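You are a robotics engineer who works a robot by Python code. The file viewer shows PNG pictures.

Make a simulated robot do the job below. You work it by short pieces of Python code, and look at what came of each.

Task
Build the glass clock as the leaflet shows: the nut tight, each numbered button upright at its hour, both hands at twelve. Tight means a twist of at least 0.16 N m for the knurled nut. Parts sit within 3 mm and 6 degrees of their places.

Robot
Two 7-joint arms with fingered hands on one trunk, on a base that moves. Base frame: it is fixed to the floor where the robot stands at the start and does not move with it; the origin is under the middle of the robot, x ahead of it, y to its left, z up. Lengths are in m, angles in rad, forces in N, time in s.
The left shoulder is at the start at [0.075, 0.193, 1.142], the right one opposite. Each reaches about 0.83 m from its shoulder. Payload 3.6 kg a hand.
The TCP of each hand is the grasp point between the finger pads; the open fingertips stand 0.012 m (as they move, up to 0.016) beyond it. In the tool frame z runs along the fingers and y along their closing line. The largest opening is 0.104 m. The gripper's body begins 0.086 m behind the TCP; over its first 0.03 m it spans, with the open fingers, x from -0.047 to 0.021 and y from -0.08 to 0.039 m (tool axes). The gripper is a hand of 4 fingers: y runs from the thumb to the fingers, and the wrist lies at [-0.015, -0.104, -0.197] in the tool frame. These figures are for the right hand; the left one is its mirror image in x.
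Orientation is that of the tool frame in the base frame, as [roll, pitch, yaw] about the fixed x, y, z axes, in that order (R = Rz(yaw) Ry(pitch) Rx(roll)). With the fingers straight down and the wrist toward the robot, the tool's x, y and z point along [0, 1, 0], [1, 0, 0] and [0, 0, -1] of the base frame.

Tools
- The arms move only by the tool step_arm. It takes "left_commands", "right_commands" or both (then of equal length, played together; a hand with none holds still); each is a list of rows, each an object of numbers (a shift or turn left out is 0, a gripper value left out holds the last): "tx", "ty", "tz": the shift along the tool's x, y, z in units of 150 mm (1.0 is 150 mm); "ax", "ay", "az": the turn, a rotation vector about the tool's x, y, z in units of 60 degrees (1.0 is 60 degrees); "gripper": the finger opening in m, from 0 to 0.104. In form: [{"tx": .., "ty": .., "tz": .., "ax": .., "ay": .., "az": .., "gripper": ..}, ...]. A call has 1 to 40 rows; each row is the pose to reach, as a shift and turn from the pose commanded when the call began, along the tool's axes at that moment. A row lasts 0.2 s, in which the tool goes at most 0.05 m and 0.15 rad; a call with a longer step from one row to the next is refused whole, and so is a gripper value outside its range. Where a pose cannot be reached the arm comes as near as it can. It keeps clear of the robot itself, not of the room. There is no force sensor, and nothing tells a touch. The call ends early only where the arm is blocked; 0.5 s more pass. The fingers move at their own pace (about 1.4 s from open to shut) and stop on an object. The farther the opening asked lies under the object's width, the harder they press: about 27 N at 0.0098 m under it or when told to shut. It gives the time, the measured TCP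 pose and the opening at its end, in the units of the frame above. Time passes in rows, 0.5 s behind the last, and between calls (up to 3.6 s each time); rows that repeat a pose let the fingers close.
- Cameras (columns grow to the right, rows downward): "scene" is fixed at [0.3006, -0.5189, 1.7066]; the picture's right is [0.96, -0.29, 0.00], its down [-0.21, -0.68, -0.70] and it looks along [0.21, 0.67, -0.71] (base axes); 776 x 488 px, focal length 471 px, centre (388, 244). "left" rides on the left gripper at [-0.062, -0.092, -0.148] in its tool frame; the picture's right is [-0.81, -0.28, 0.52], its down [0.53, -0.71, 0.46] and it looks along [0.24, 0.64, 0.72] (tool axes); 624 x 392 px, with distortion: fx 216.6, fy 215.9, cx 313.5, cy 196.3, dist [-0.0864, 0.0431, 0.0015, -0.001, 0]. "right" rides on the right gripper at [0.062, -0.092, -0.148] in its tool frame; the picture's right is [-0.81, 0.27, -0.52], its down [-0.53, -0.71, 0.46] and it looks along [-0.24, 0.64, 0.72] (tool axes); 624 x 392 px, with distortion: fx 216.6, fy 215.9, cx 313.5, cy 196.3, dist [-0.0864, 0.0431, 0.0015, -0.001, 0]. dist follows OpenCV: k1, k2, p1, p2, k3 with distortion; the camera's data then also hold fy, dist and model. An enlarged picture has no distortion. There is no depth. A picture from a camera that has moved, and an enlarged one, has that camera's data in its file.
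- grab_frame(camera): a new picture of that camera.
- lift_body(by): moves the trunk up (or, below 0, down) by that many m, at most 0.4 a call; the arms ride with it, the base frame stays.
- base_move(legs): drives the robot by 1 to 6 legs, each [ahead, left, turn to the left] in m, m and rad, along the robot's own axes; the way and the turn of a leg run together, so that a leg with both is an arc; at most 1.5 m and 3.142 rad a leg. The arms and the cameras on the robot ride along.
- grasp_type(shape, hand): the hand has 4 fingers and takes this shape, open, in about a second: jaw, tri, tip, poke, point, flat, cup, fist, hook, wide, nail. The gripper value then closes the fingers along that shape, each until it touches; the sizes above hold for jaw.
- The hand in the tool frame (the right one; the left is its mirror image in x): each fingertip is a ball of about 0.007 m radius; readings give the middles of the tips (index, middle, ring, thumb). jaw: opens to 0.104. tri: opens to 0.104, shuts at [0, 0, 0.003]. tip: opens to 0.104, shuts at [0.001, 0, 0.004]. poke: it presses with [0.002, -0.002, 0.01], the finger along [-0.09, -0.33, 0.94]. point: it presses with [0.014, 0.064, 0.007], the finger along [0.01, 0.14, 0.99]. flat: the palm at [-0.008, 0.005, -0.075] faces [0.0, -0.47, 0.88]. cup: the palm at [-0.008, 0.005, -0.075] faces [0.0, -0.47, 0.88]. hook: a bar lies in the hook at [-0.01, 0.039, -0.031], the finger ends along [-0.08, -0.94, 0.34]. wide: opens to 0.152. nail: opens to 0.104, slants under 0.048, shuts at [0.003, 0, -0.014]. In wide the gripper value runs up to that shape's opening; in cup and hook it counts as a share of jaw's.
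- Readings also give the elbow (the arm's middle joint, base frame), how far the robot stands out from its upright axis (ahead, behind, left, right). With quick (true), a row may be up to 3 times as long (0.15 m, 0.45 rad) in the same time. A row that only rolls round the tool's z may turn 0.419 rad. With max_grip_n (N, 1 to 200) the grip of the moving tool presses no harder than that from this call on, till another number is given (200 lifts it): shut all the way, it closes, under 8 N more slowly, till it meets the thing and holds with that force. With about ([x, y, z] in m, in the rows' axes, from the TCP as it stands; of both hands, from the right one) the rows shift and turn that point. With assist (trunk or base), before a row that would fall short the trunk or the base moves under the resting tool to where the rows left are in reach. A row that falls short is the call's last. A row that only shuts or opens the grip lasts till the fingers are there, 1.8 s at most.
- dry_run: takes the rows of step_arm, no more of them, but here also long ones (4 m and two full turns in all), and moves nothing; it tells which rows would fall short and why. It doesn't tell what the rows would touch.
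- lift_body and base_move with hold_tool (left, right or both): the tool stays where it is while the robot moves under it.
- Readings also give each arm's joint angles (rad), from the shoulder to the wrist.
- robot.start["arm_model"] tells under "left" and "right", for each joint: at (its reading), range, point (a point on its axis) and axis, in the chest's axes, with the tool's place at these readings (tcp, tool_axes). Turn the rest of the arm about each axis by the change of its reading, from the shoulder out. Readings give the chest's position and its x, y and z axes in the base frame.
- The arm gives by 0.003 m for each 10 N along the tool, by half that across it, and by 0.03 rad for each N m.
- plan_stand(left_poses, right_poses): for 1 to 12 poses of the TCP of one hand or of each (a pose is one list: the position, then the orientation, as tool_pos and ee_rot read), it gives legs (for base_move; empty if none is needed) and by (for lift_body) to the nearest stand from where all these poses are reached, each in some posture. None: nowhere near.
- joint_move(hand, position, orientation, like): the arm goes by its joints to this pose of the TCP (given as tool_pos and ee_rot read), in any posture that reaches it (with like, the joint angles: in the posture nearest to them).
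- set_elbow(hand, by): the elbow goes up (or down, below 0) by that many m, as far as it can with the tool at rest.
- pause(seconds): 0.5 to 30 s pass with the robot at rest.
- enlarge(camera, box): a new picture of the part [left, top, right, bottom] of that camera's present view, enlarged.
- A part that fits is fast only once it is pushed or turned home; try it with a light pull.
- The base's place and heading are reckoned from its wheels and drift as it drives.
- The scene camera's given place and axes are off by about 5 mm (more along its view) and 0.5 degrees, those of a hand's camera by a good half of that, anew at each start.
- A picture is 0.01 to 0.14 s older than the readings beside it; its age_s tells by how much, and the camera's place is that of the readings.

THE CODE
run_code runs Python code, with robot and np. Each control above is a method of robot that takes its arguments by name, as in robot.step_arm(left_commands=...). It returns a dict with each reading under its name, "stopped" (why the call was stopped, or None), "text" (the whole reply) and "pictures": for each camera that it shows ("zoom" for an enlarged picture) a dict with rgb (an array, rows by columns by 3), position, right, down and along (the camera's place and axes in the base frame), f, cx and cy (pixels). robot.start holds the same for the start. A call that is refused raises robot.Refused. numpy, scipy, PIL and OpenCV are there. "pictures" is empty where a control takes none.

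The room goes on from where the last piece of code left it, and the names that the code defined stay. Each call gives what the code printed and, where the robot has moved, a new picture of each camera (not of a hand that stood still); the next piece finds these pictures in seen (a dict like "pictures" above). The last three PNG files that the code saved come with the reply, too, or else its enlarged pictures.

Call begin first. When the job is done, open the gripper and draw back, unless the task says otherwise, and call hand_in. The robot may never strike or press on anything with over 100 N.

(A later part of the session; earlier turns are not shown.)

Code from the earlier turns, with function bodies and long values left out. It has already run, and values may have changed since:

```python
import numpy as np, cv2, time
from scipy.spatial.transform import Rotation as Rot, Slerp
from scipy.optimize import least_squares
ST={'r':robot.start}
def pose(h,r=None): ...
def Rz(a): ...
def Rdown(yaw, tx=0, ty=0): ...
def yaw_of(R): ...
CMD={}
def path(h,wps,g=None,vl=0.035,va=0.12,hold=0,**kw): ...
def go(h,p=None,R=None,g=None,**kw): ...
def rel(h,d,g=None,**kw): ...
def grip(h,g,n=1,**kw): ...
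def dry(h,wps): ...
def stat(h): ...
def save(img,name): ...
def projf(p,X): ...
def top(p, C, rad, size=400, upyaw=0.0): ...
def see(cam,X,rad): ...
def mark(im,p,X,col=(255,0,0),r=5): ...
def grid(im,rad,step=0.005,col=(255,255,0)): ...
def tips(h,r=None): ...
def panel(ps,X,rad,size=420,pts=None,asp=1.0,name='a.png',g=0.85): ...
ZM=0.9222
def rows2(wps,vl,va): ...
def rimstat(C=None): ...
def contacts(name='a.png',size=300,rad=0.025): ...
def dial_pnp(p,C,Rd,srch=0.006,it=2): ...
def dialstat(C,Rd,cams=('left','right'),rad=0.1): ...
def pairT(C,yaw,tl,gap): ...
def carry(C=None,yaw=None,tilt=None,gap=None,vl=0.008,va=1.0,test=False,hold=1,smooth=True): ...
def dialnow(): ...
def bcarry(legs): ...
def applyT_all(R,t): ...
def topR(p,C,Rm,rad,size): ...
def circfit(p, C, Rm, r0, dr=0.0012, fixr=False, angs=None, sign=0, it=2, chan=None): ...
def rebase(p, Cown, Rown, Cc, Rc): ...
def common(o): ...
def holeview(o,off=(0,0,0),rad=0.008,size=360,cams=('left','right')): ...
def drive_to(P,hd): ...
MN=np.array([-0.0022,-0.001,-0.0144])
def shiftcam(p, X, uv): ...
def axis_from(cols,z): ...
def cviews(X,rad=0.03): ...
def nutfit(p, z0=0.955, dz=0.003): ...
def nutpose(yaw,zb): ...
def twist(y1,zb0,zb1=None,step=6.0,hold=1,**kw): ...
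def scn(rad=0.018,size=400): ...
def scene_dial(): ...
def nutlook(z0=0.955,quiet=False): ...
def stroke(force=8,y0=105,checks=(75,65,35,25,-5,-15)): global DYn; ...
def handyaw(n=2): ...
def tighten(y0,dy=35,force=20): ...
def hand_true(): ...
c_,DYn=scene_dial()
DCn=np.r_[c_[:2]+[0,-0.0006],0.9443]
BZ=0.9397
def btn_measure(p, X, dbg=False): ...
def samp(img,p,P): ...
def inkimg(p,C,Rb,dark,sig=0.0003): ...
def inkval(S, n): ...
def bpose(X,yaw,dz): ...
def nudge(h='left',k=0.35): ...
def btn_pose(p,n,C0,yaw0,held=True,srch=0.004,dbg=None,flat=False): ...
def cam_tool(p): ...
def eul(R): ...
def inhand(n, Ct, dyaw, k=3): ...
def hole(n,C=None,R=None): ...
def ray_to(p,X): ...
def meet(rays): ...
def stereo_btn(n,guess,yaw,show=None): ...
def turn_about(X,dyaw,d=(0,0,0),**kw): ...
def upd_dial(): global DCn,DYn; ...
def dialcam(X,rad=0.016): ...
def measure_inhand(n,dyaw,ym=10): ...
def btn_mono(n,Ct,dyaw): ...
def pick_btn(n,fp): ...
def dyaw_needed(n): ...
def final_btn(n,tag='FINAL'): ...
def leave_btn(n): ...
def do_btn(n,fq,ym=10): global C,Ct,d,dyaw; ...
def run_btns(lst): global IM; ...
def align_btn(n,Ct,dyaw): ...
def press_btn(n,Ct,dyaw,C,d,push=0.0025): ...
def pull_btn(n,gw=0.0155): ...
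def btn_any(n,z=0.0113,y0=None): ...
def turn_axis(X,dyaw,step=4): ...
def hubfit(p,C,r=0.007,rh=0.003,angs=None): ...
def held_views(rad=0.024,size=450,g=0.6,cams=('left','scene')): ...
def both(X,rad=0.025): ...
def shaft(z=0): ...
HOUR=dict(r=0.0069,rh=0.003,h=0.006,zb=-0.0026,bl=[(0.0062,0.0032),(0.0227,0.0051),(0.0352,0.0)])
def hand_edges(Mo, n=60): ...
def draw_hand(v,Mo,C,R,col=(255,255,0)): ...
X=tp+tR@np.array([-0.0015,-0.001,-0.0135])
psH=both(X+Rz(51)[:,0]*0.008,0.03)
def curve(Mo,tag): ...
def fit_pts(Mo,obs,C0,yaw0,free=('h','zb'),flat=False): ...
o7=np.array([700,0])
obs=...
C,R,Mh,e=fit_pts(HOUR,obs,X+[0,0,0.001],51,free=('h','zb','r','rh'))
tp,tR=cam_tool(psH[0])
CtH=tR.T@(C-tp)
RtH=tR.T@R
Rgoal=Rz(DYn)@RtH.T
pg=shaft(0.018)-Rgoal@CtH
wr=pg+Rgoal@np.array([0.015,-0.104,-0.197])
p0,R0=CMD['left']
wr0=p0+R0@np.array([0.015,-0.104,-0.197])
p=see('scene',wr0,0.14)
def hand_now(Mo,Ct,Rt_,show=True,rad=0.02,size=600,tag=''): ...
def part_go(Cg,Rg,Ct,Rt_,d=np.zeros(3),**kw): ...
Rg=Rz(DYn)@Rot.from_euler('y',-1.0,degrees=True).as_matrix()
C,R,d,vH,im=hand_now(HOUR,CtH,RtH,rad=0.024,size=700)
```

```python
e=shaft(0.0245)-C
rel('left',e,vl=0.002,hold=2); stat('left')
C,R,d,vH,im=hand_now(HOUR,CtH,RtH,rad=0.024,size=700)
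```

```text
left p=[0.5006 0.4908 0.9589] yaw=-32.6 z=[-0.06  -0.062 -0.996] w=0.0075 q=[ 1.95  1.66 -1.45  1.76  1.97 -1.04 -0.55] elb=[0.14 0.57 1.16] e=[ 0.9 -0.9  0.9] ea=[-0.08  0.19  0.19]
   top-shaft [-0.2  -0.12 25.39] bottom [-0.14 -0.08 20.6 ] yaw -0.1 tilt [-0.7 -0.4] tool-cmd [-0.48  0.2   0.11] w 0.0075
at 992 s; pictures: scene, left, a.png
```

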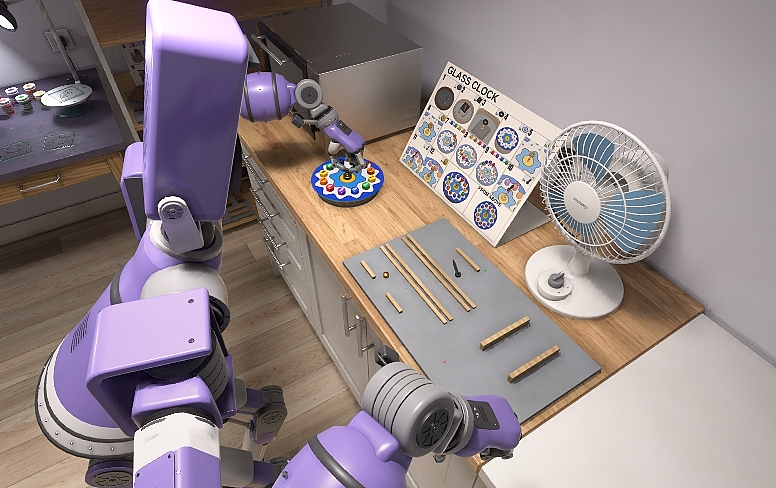

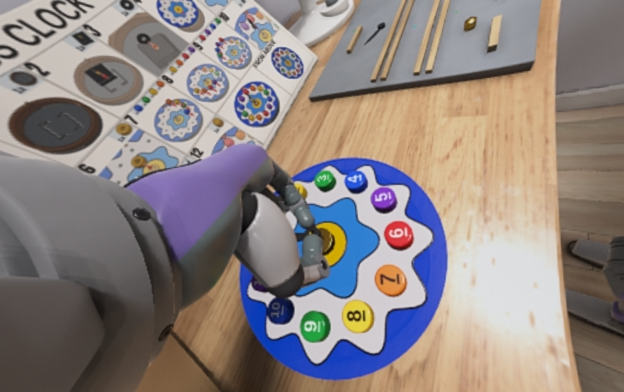

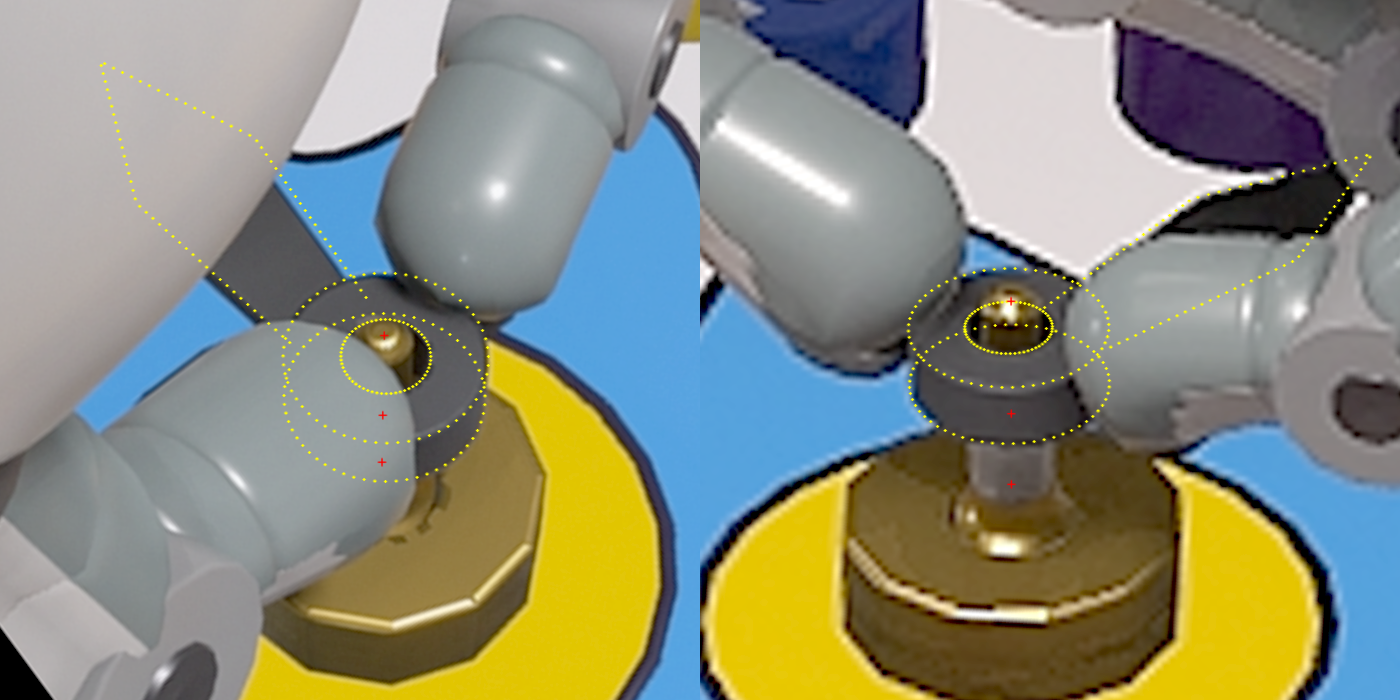

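```python
rel('left',[0.0001,0.0,0.020-(C-shaft())[2]],vl=0.001,hold=2); stat('left')
C,R,d,vH,im=hand_now(HOUR,CtH,RtH,rad=0.024,size=700)
```

```text
left p=[0.5009 0.4924 0.9524] yaw=-32.6 z=[-0.06  -0.062 -0.996] w=0.0075 q=[ 1.94  1.66 -1.46  1.76  1.97 -1.02 -0.56] elb=[0.14 0.57 1.16] e=[ 1.1  0.7 -0.2] ea=[-0.08  0.19  0.19]
   top-shaft [-0.19 -0.07 19.46] bottom [-0.13 -0.03 14.67] yaw -0.1 tilt [-0.7 -0.4] tool-cmd [-0.57  0.26 -0.43] w 0.0075
at 994 s; pictures: scene, left, a.png
```

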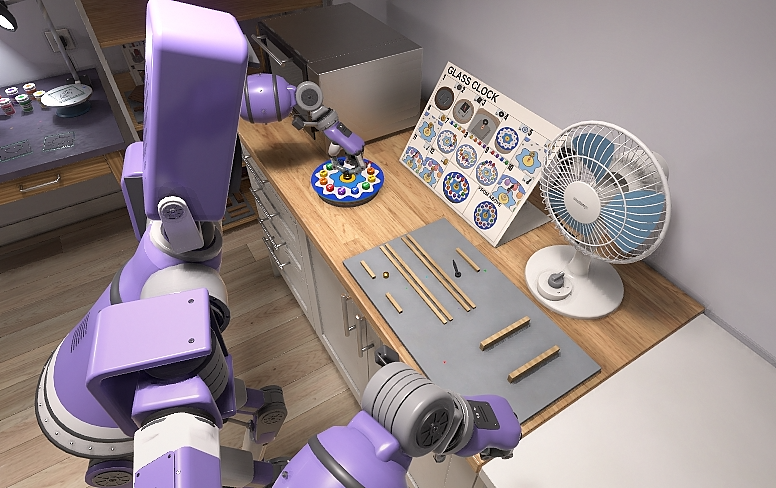

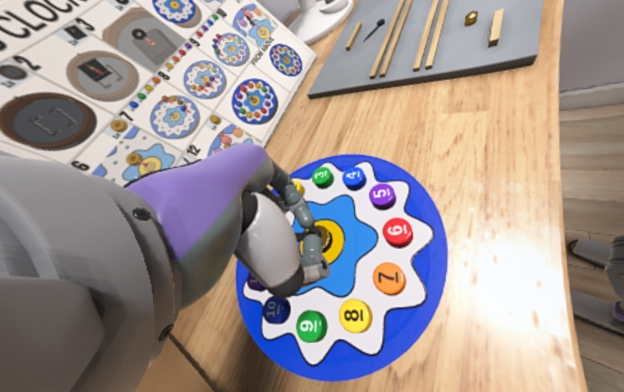

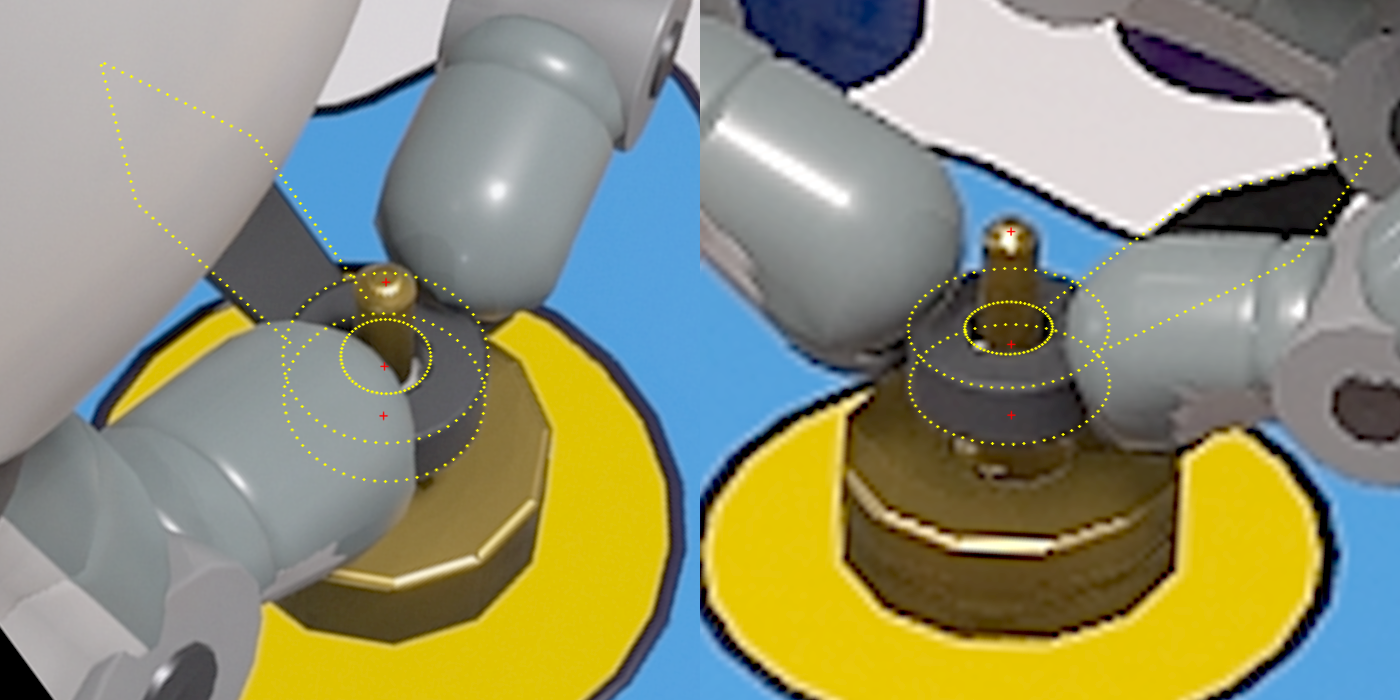

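```python
rel('left',[0.0001,0.0,-0.0027],vl=0.001,hold=2)
C,R,d,vH,im1=hand_now(HOUR,CtH,RtH,rad=0.02,size=480,tag='seat')
rel('left',[0,0.0,-0.0025],vl=0.001,hold=2)
C,R,d,vH,im2=hand_now(HOUR,CtH,RtH,rad=0.02,size=480,tag='push'); stat('left')
save(np.vstack([im1,im2]),'a.png')
```

```text
seat top-shaft [-0.13 -0.16 16.82] bottom [-0.07 -0.12 12.03] yaw -0.1 tilt [-0.7 -0.4] tool-cmd [-0.61  0.17 -0.37] w 0.0075
  push top-shaft [-0.   -0.15 16.7 ] bottom [ 0.07 -0.12 11.91] yaw -0.1 tilt [-0.9 -0.4] tool-cmd [-0.45  0.17  2.02] w 0.0083
left p=[0.5009 0.4912 0.9495] yaw=-32.7 z=[-0.057 -0.061 -0.997] w=0.0083 q=[ 1.93  1.66 -1.46  1.76  1.97 -1.01 -0.56] elb=[0.14 0.57 1.16] e=[ 1.  -0.5  2.1] ea=[0.01 0.   0.03]
at 996 s; pictures: scene, a.png
```

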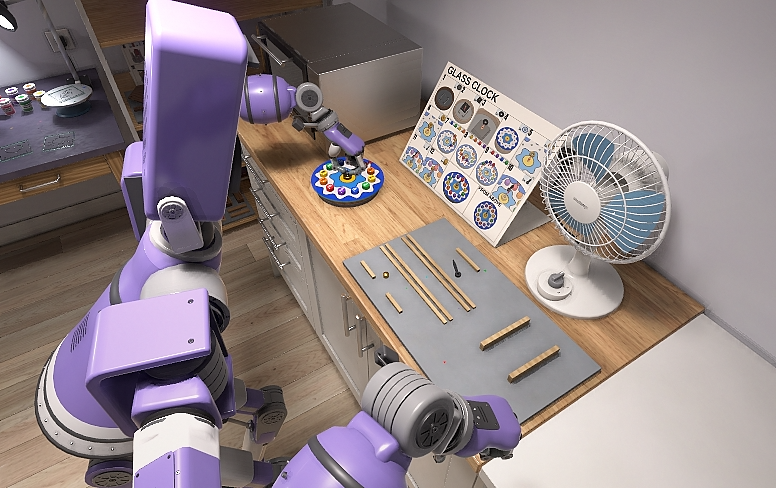

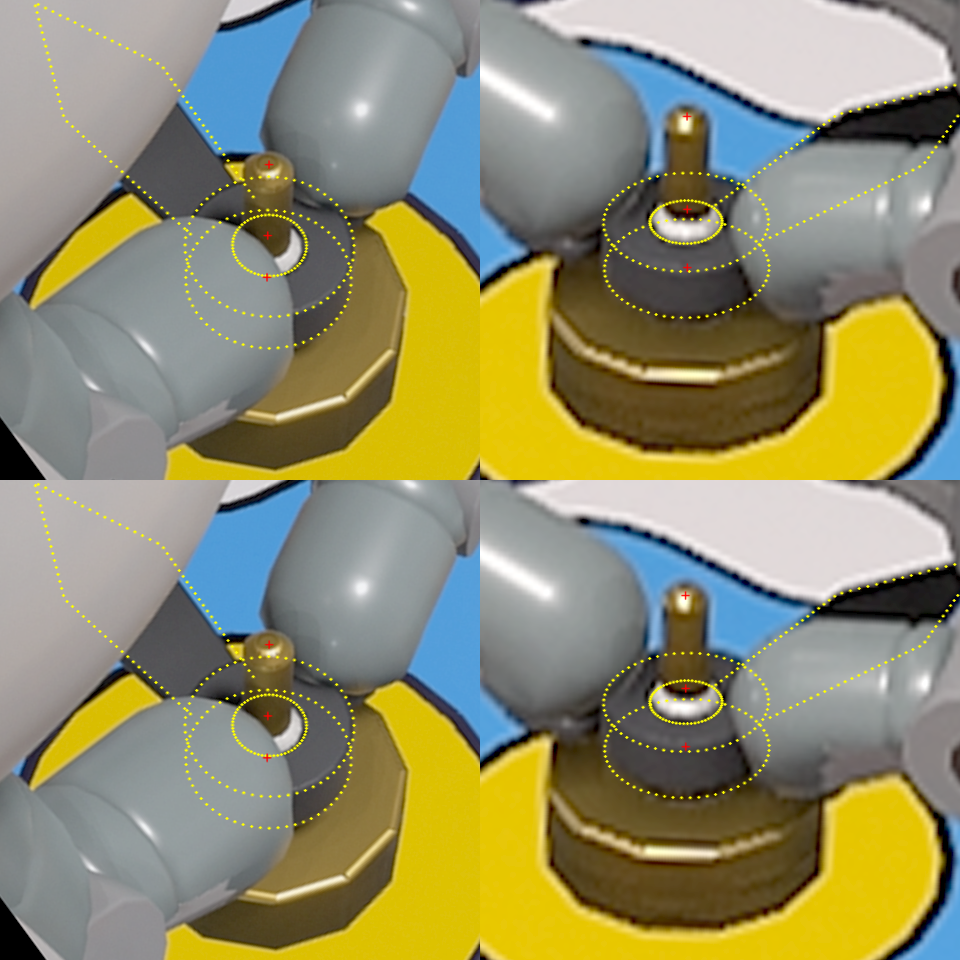

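```python
rel('left',[0,0,0.0022],g=0.005,vl=0.002,hold=2)
C,R,d,vH,im1=hand_now(HOUR,CtH,RtH,rad=0.02,size=480,tag='ease')
rel('left',[0,0.0,0.002],vl=0.001,hold=2)
C,R,d,vH,im2=hand_now(HOUR,CtH,RtH,rad=0.02,size=480,tag='pull'); stat('left')
save(np.vstack([im1,im2]),'a.png')
```

```text
ease top-shaft [-0.   -0.14 16.99] bottom [ 0.06 -0.11 12.2 ] yaw -0.1 tilt [-0.8 -0.4] tool-cmd [-0.47  0.18  0.1 ] w 0.0084
  pull top-shaft [-0.03 -0.11 17.83] bottom [ 0.03 -0.08 13.04] yaw -0.1 tilt [-0.7 -0.4] tool-cmd [-0.52  0.21 -1.06] w 0.0078
left p=[0.501  0.4912 0.9518] yaw=-32.7 z=[-0.059 -0.061 -0.996] w=0.0078 q=[ 1.93  1.66 -1.46  1.76  1.97 -1.02 -0.56] elb=[0.14 0.57 1.16] e=[ 1.1 -0.5  0.2] ea=[-0.01  0.08  0.08]
at 998 s; pictures: scene, a.png
```

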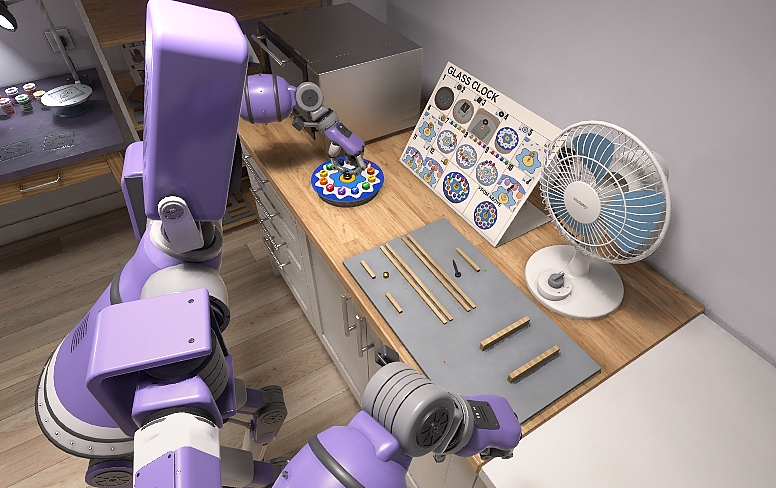

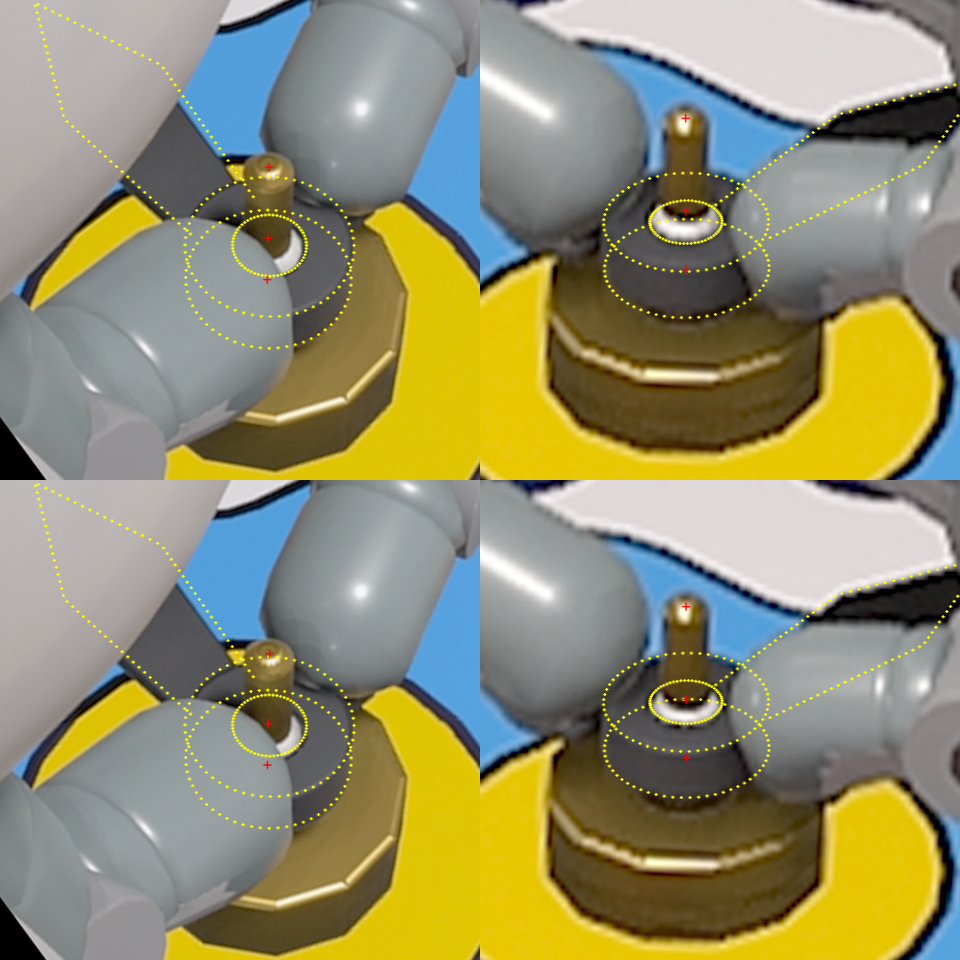

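```python
rel('left',[0,0.0,0.0015],vl=0.001,hold=2)
C,R,d,vH,im3=hand_now(HOUR,CtH,RtH,rad=0.02,size=480,tag='pull'); stat('left')
save(np.vstack([im2,im3]),'a.png')
```

```text
pull top-shaft [ 0.23 -0.08 19.29] bottom [ 0.29 -0.05 14.5 ] yaw -0.1 tilt [-0.7 -0.4] tool-cmd [-0.26  0.24 -1.1 ] w 0.0071
left p=[0.5009 0.4906 0.9535] yaw=-32.7 z=[-0.059 -0.061 -0.996] w=0.0071 q=[ 1.93  1.66 -1.45  1.76  1.97 -1.02 -0.56] elb=[0.14 0.57 1.16] e=[ 1.  -1.1  0.4] ea=[-0.01  0.08  0.08]
at 999 s; pictures: scene, a.png
```

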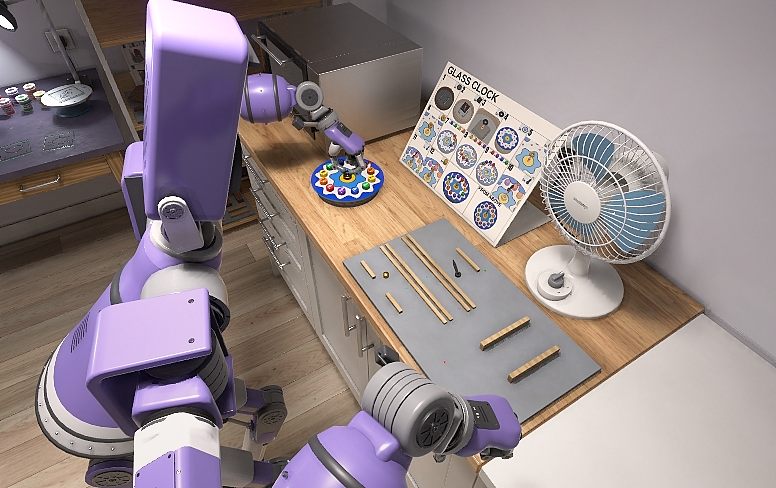

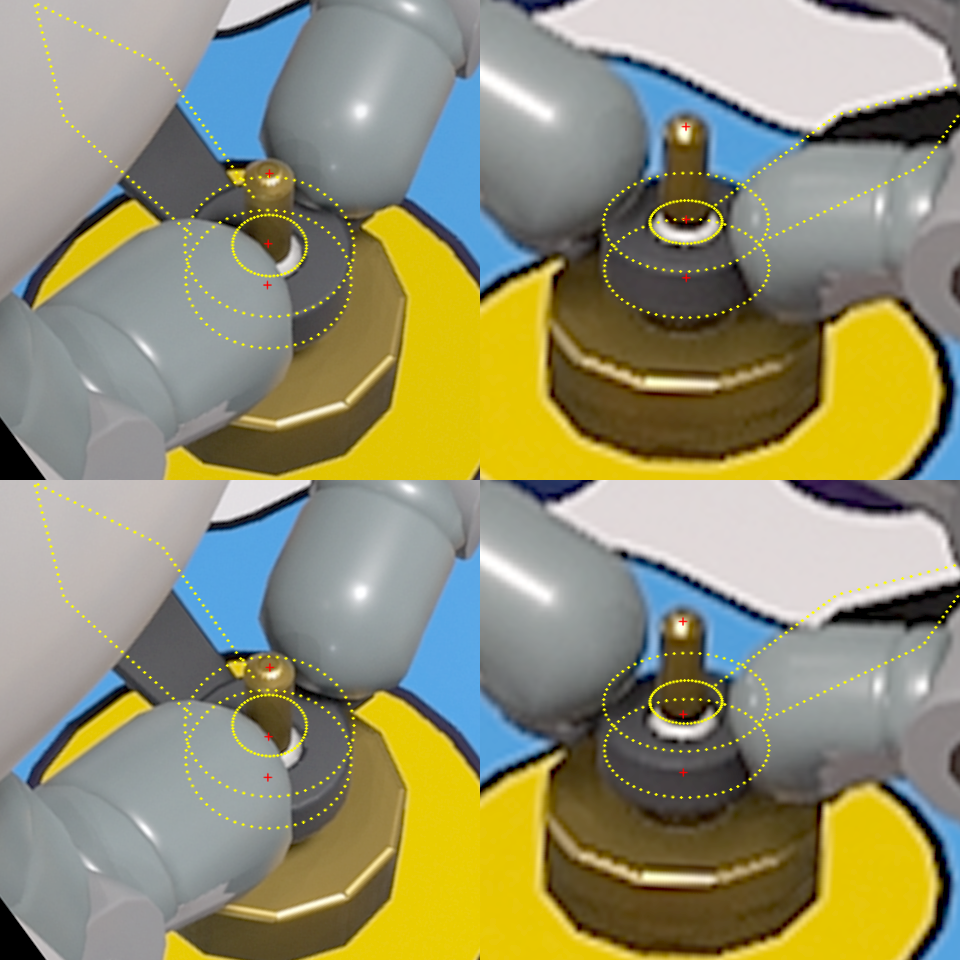

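```python
grip('left',0.026,n=4)
rel('left',[0,0,0.03],vl=0.006,hold=1)
go('left',DCn+[-0.0,-0.03,0.06],Rdown(20),vl=0.015,va=0.1,hold=2); stat('left'); nudge(k=0.5)
upd_dial()
X=shaft(0.017); ps=both(X+Rz(DYn)[:,0]*0.012,0.035); vH=panel(ps,X+Rz(DYn)[:,0]*0.012,0.028,700,g=0.6,name=None)
save(np.hstack([draw_hand(v,HOUR,X,Rz(DYn)) for v in vH]),'a.png')
```

```text
left p=[0.4986 0.4624 1.0048] yaw=20.1 z=[ 0.007 -0.001 -1.   ] w=0.026 q=[ 1.89  1.68 -1.23  2.24  1.15 -1.29  0.98] elb=[0.14 0.57 1.17] e=[ 1.7 -0.1  0.5] ea=[-0.03 -0.41  0.07]
dial [0.4969 0.4925 0.9443] 33.1 21
at 1004 s; pictures: scene, left, a.png
```

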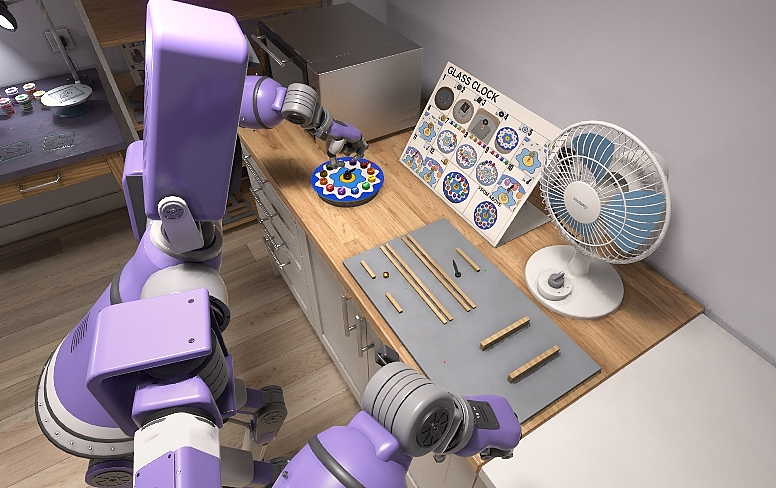

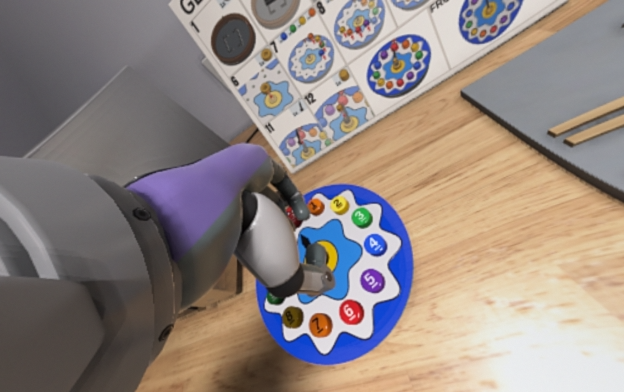

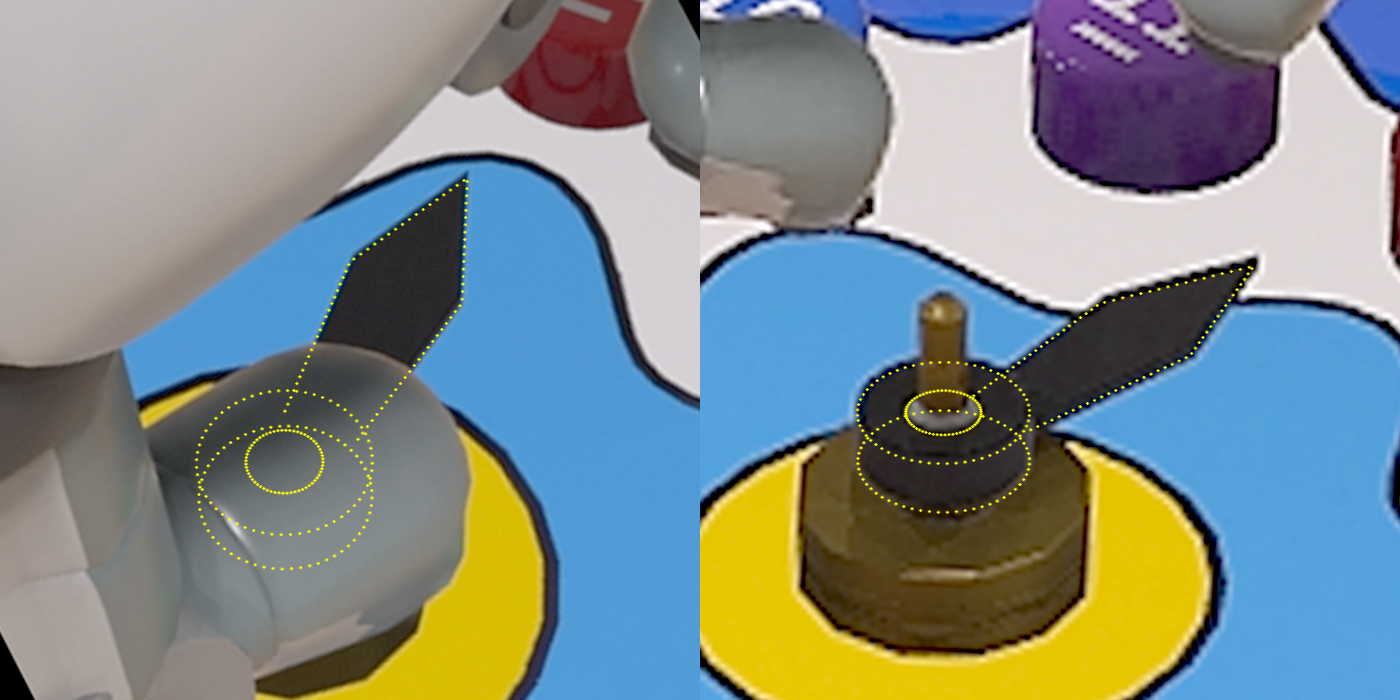

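```python
Xm=np.array([0.646,0.10,ZM])
p=see('scene',Xm,0.08)
i1=grid(top(p,Xm+[0,0,0.002],0.08,700),0.08,0.01)
Xc=np.array([0.50,0.14,ZM]); p2=see('scene',Xc,0.08)
i2=grid(top(p2,Xc+[0,0,0.002],0.08,700),0.08,0.01)
save(np.hstack([i1,i2]),'a.png')
print(BZ if 'BZ' in globals() else None)
```

```text
0.9397
at 1004 s; pictures: a.png
```

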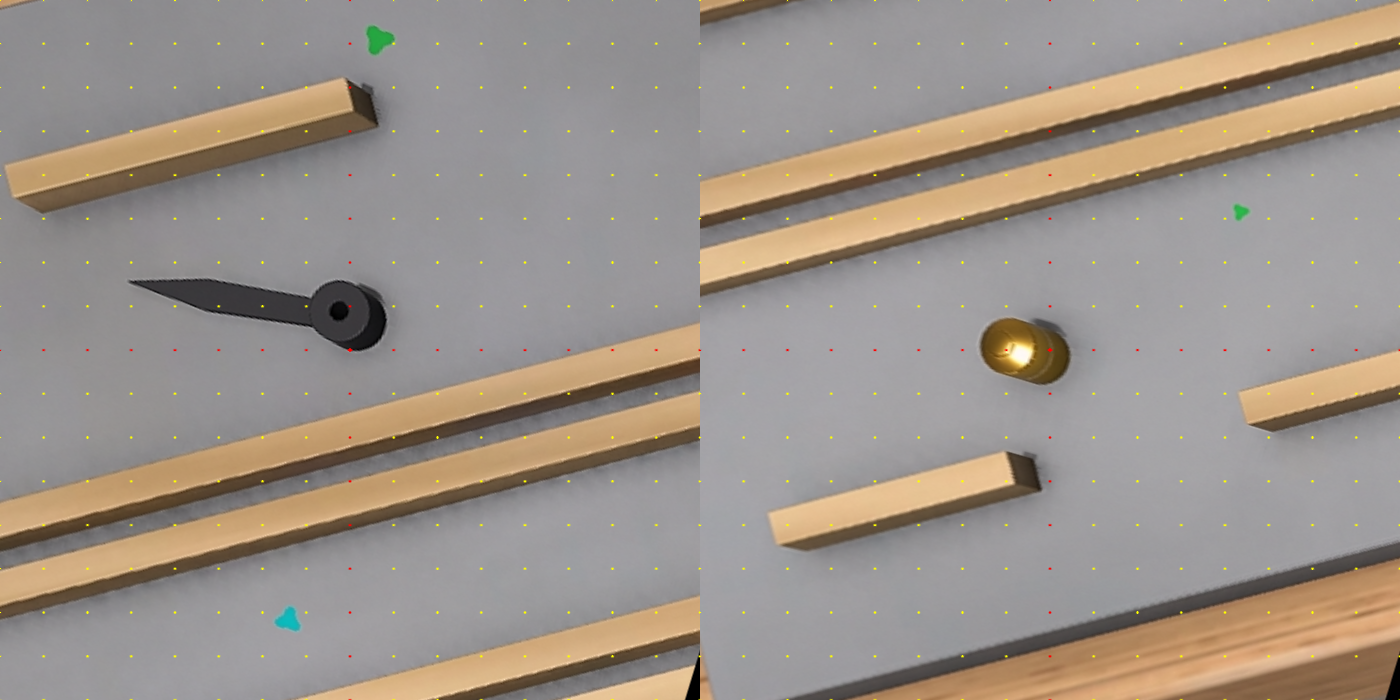

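```python
Xf_=np.array([0.56,-0.07,ZM]); p=see('scene',Xf_,0.11)
save(grid(top(p,Xf_+[0,0,0.002],0.11,700),0.11,0.01),'b.png')
MH=np.array([0.6534,0.0997,ZM]); R=Rdown(-38)
print(dry('left',[(np.array([0.52,0.35,1.02]),Rdown(0)),(MH+[0,0,0.06],R),(MH+[0,0,-0.01],R)]))
path('left',[(np.array([0.52,0.35,1.02]),Rdown(0)),(MH+[0,0,0.06],R)],vl=0.035,hold=1); nudge(k=0.6)
go('left',MH+[0,0,0.022]-R@MN,R,g=0.022,vl=0.01,hold=3); stat('left')
pl=see('left',MH,0.04); psn=see('scene',MH,0.04)
tp,tR=cam_tool(pl); print('tool-cmd',(tp-CMD['left'][0])*1000)
Cl,q=hubfit(pl,MH+[0,0,0.0053],r=0.0068); Cs,q2=hubfit(psn,MH+[0,0,0.0053],r=0.0068); print(Cl,q,Cs,q2,meet([ray_to(pl,Cl),ray_to(psn,Cs)]))
t=tips('left'); print(t[[0,3]],(t[0]+t[3])/2, tp+tR@MN)
panel([pl,psn],MH+[0,0,0.006],0.036,600,[Cl,Cs,t[0],t[3]],g=0.6,name='a.png')
```

```text
every row is in reach
left fingertips at the last pose, as now bent (base frame): [[0.668, 0.087, 0.924], [0.656, 0.11, 0.959], [0.664, 0.125, 0.967], [0.635, 0.111, 0.926]]
left p=[0.6544 0.0996 0.9294] yaw=-38.3 z=[-0.004  0.001 -1.   ] w=0.0222 q=[ 1.88  0.6  -1.38  1.66  1.16 -1.07  0.43] elb=[0.41 0.41 1.11] e=[-1.1 -1.2 -0.4] ea=[ 0.04  0.23 -0.31]
tool-cmd [-1.8127 -0.9544 -0.1681]
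[0.6547 0.1002 0.9275] 0.8333333333333334 [0.6535 0.0998 0.9275] 0.7111111111111111 (array([0.654 , 0.1   , 0.9276]), [0.51, 0.51])
[[0.6671 0.0856 0.9428]
 [0.6387 0.1098 0.9434]] [0.6529 0.0977 0.9431] [0.6516 0.0987 0.944 ]
at 1010 s; pictures: scene, left, b.png, a.png
```

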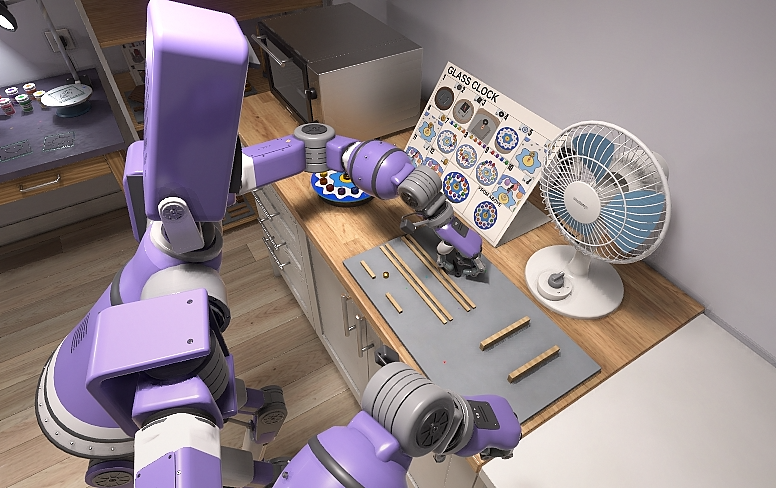

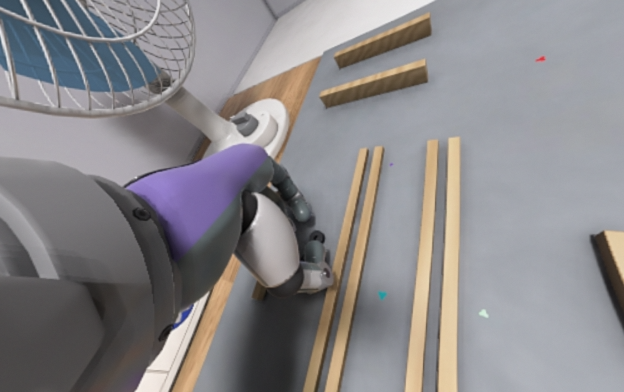

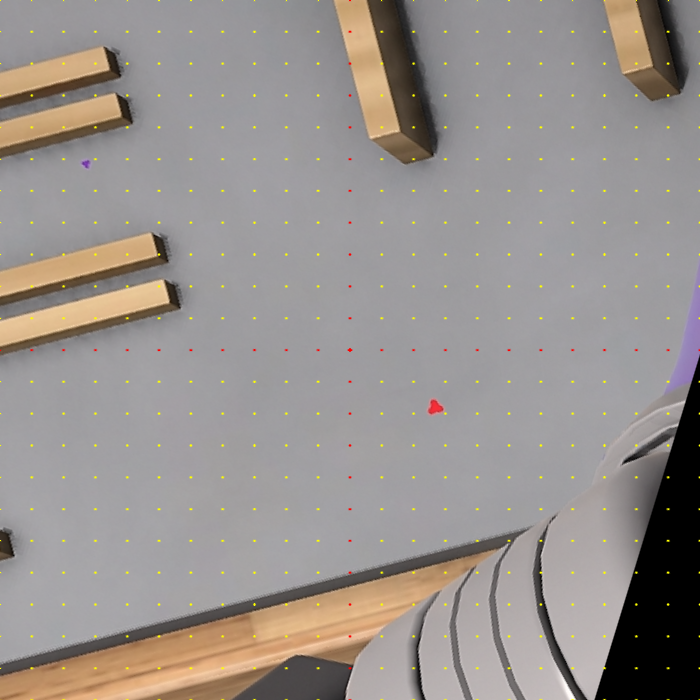

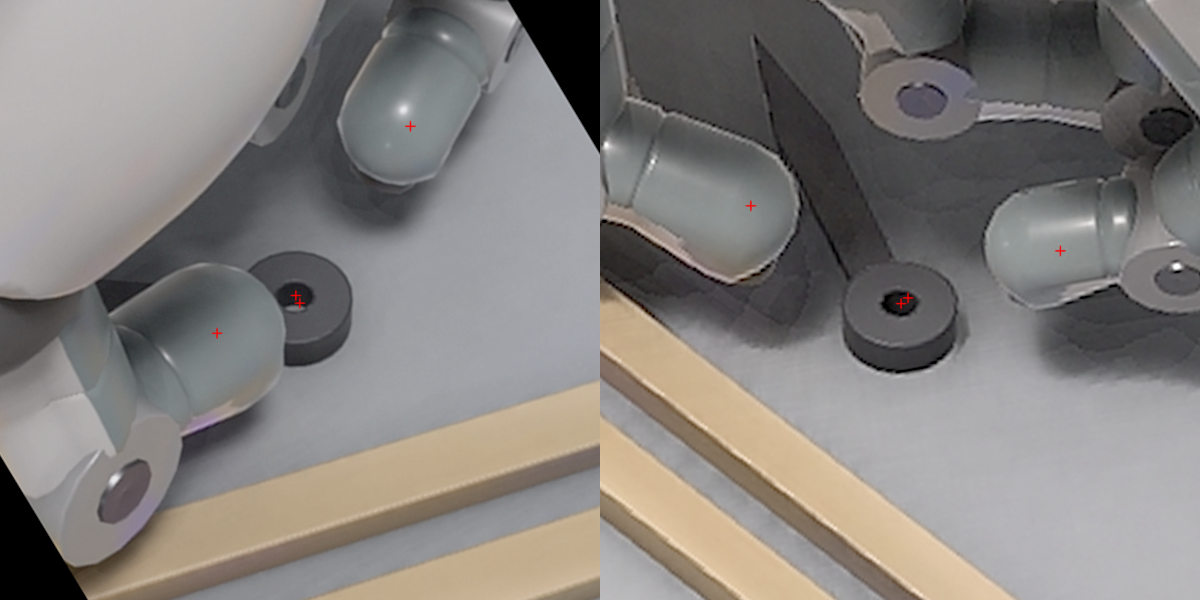

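```python
def nail_view(X0,ztop,r,rad=0.028,size=600,name='a.png'):
    pl=see('left',X0,rad*1.2); psn=see('scene',X0,rad*1.2); tp,tR=cam_tool(pl)
    Cl,q=hubfit(pl,np.r_[X0[:2],ZM+ztop],r=r); m=tp+tR@MN; t=tips('left')
    print(f"  hub-mid {((Cl-m)*1000).round(2)} q {q:.2f} mid z {(m[2]-ZM)*1000:.1f} tips z {((t[[0,3],2]-ZM)*1000).round(1)} tool-cmd {((tp-CMD['left'][0])*1000).round(2)} w {ST['r']['left_grip_width']}")
    vs=panel([pl,psn],X0+[0,0,0.006],rad,size,[Cl,m],g=0.6,name=name); return Cl,m,np.hstack([v['rgb'] for v in vs])
rel('left',[0.0026,0.0015,-0.010],vl=0.004,hold=2)
Cl,m,i1=nail_view(MH,0.0053,0.0068,size=450,name=None)
e=Cl-m
rel('left',[e[0]*0.7,e[1]*0.7,-(m[2]-ZM-0.0055)],vl=0.002,hold=2); stat('left')
Cl,m,i2=nail_view(MH,0.0053,0.0068,size=450,name=None)
save(np.vstack([i1,i2]),'a.png')
```

```text
hub-mid [ 1.22 -0.5  -6.51] q 0.67 mid z 11.8 tips z [10.6 11.2] tool-cmd [-1.54 -0.63 -0.19] w 0.0222
left p=[0.6579 0.1017 0.9153] yaw=-38.2 z=[-0.006  0.003 -1.   ] w=0.023 q=[ 1.86  0.59 -1.39  1.63  1.15 -1.04  0.41] elb=[0.41 0.41 1.1 ] e=[-1.1 -0.2  1.8] ea=[ 0.14  0.37 -0.2 ]
  hub-mid [-0.88  0.46 -1.94] q 0.71 mid z 7.2 tips z [6.5 9.4] tool-cmd [-1.3  -1.03  1.54] w 0.023
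at 1012 s; pictures: scene, left, a.png
```

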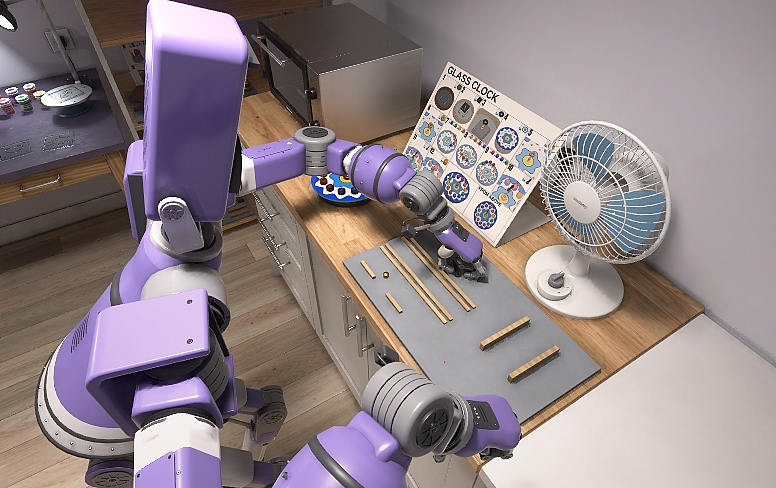

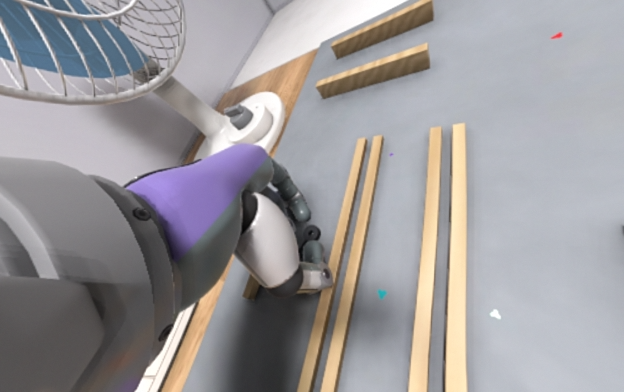

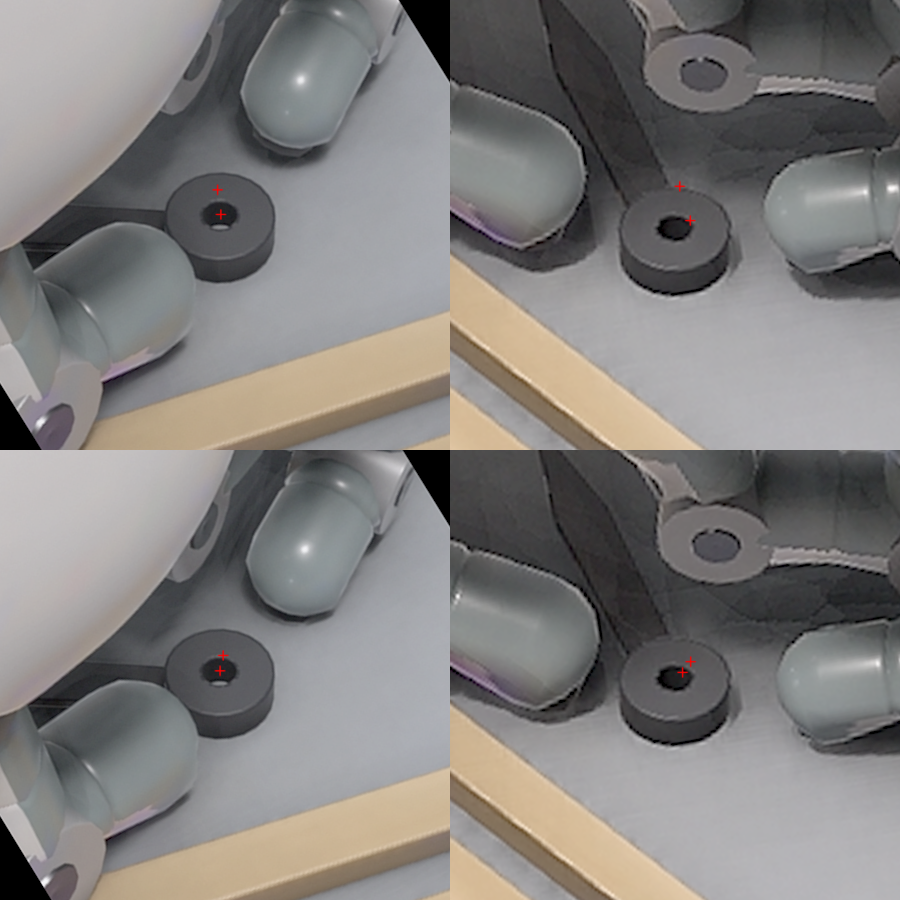

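```python
t=tips('left'); Xt=t[3]-Rdown(-38)[:,1]*0.012
i0=np.hstack([v['rgb'] for v in panel([see('left',Xt,0.035),see('scene',Xt,0.035)],Xt,0.028,450,g=0.6,name=None)])
grip('left',0.0165,n=4,max_grip_n=5)
Cl,m,i2=nail_view(MH,0.0053,0.0068,size=450,name=None)
save(np.vstack([i0,i2]),'a.png')
```

```text
hub-mid [-4.06  0.6  -2.3 ] q 0.74 mid z 7.6 tips z [6.6 7.4] tool-cmd [ 0.2  -1.48  1.91] w 0.0172
at 1014 s; pictures: scene, left, a.png
```

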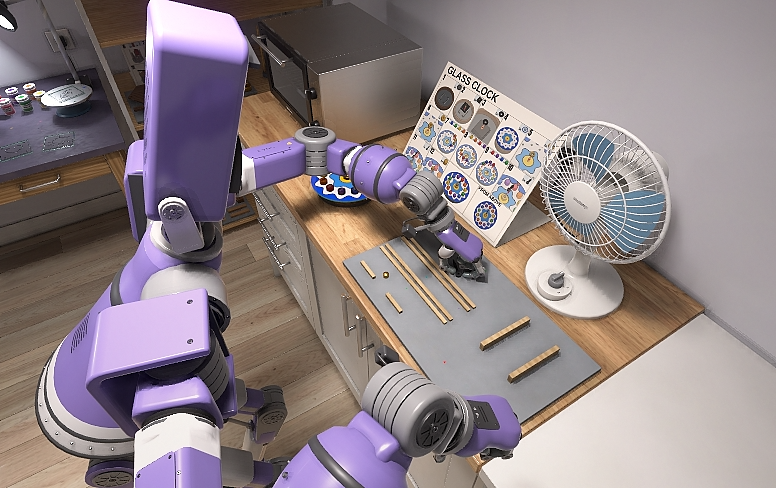

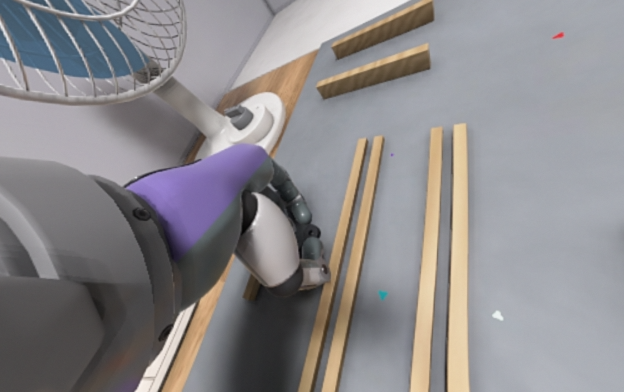

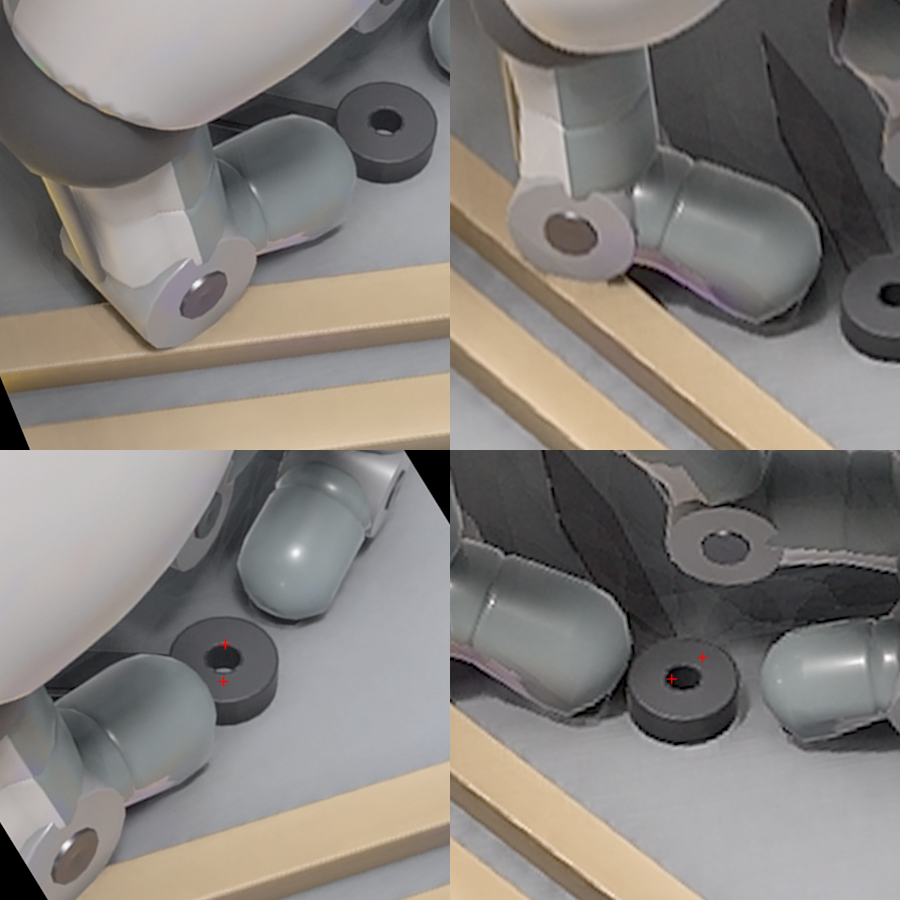

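```python
grip('left',0.0,max_grip_n=5); grip('left',0.0,n=2); stat('left'); print((tips('left')[[0,3]]-MH)*1000)
X,ps,i1=held_views()
rel('left',[0,0,0.016],vl=0.004,hold=2); stat('left')
X,ps,i2=held_views()
save(np.vstack([i1,i2]),'a.png')
```

```text
left p=[0.6582 0.1017 0.9147] yaw=-38.2 z=[-0.001 -0.    -1.   ] w=0.01 q=[ 1.85  0.59 -1.39  1.64  1.14 -1.04  0.42] elb=[0.41 0.41 1.1 ] e=[-0.8 -0.2  1.2] ea=[-0.02  0.06 -0.2 ]
[[10.9723 -7.493   7.4973]
 [-7.8148  7.9265  8.2112]]
left p=[0.6578 0.1024 0.9295] yaw=-38.2 z=[-0.003  0.002 -1.   ] w=0.0096 q=[ 1.88  0.59 -1.37  1.64  1.16 -1.07  0.41] elb=[0.41 0.41 1.1 ] e=[-1.2  0.5  0. ] ea=[ 0.13  0.16 -0.2 ]
at 1017 s; pictures: scene, left, a.png
```

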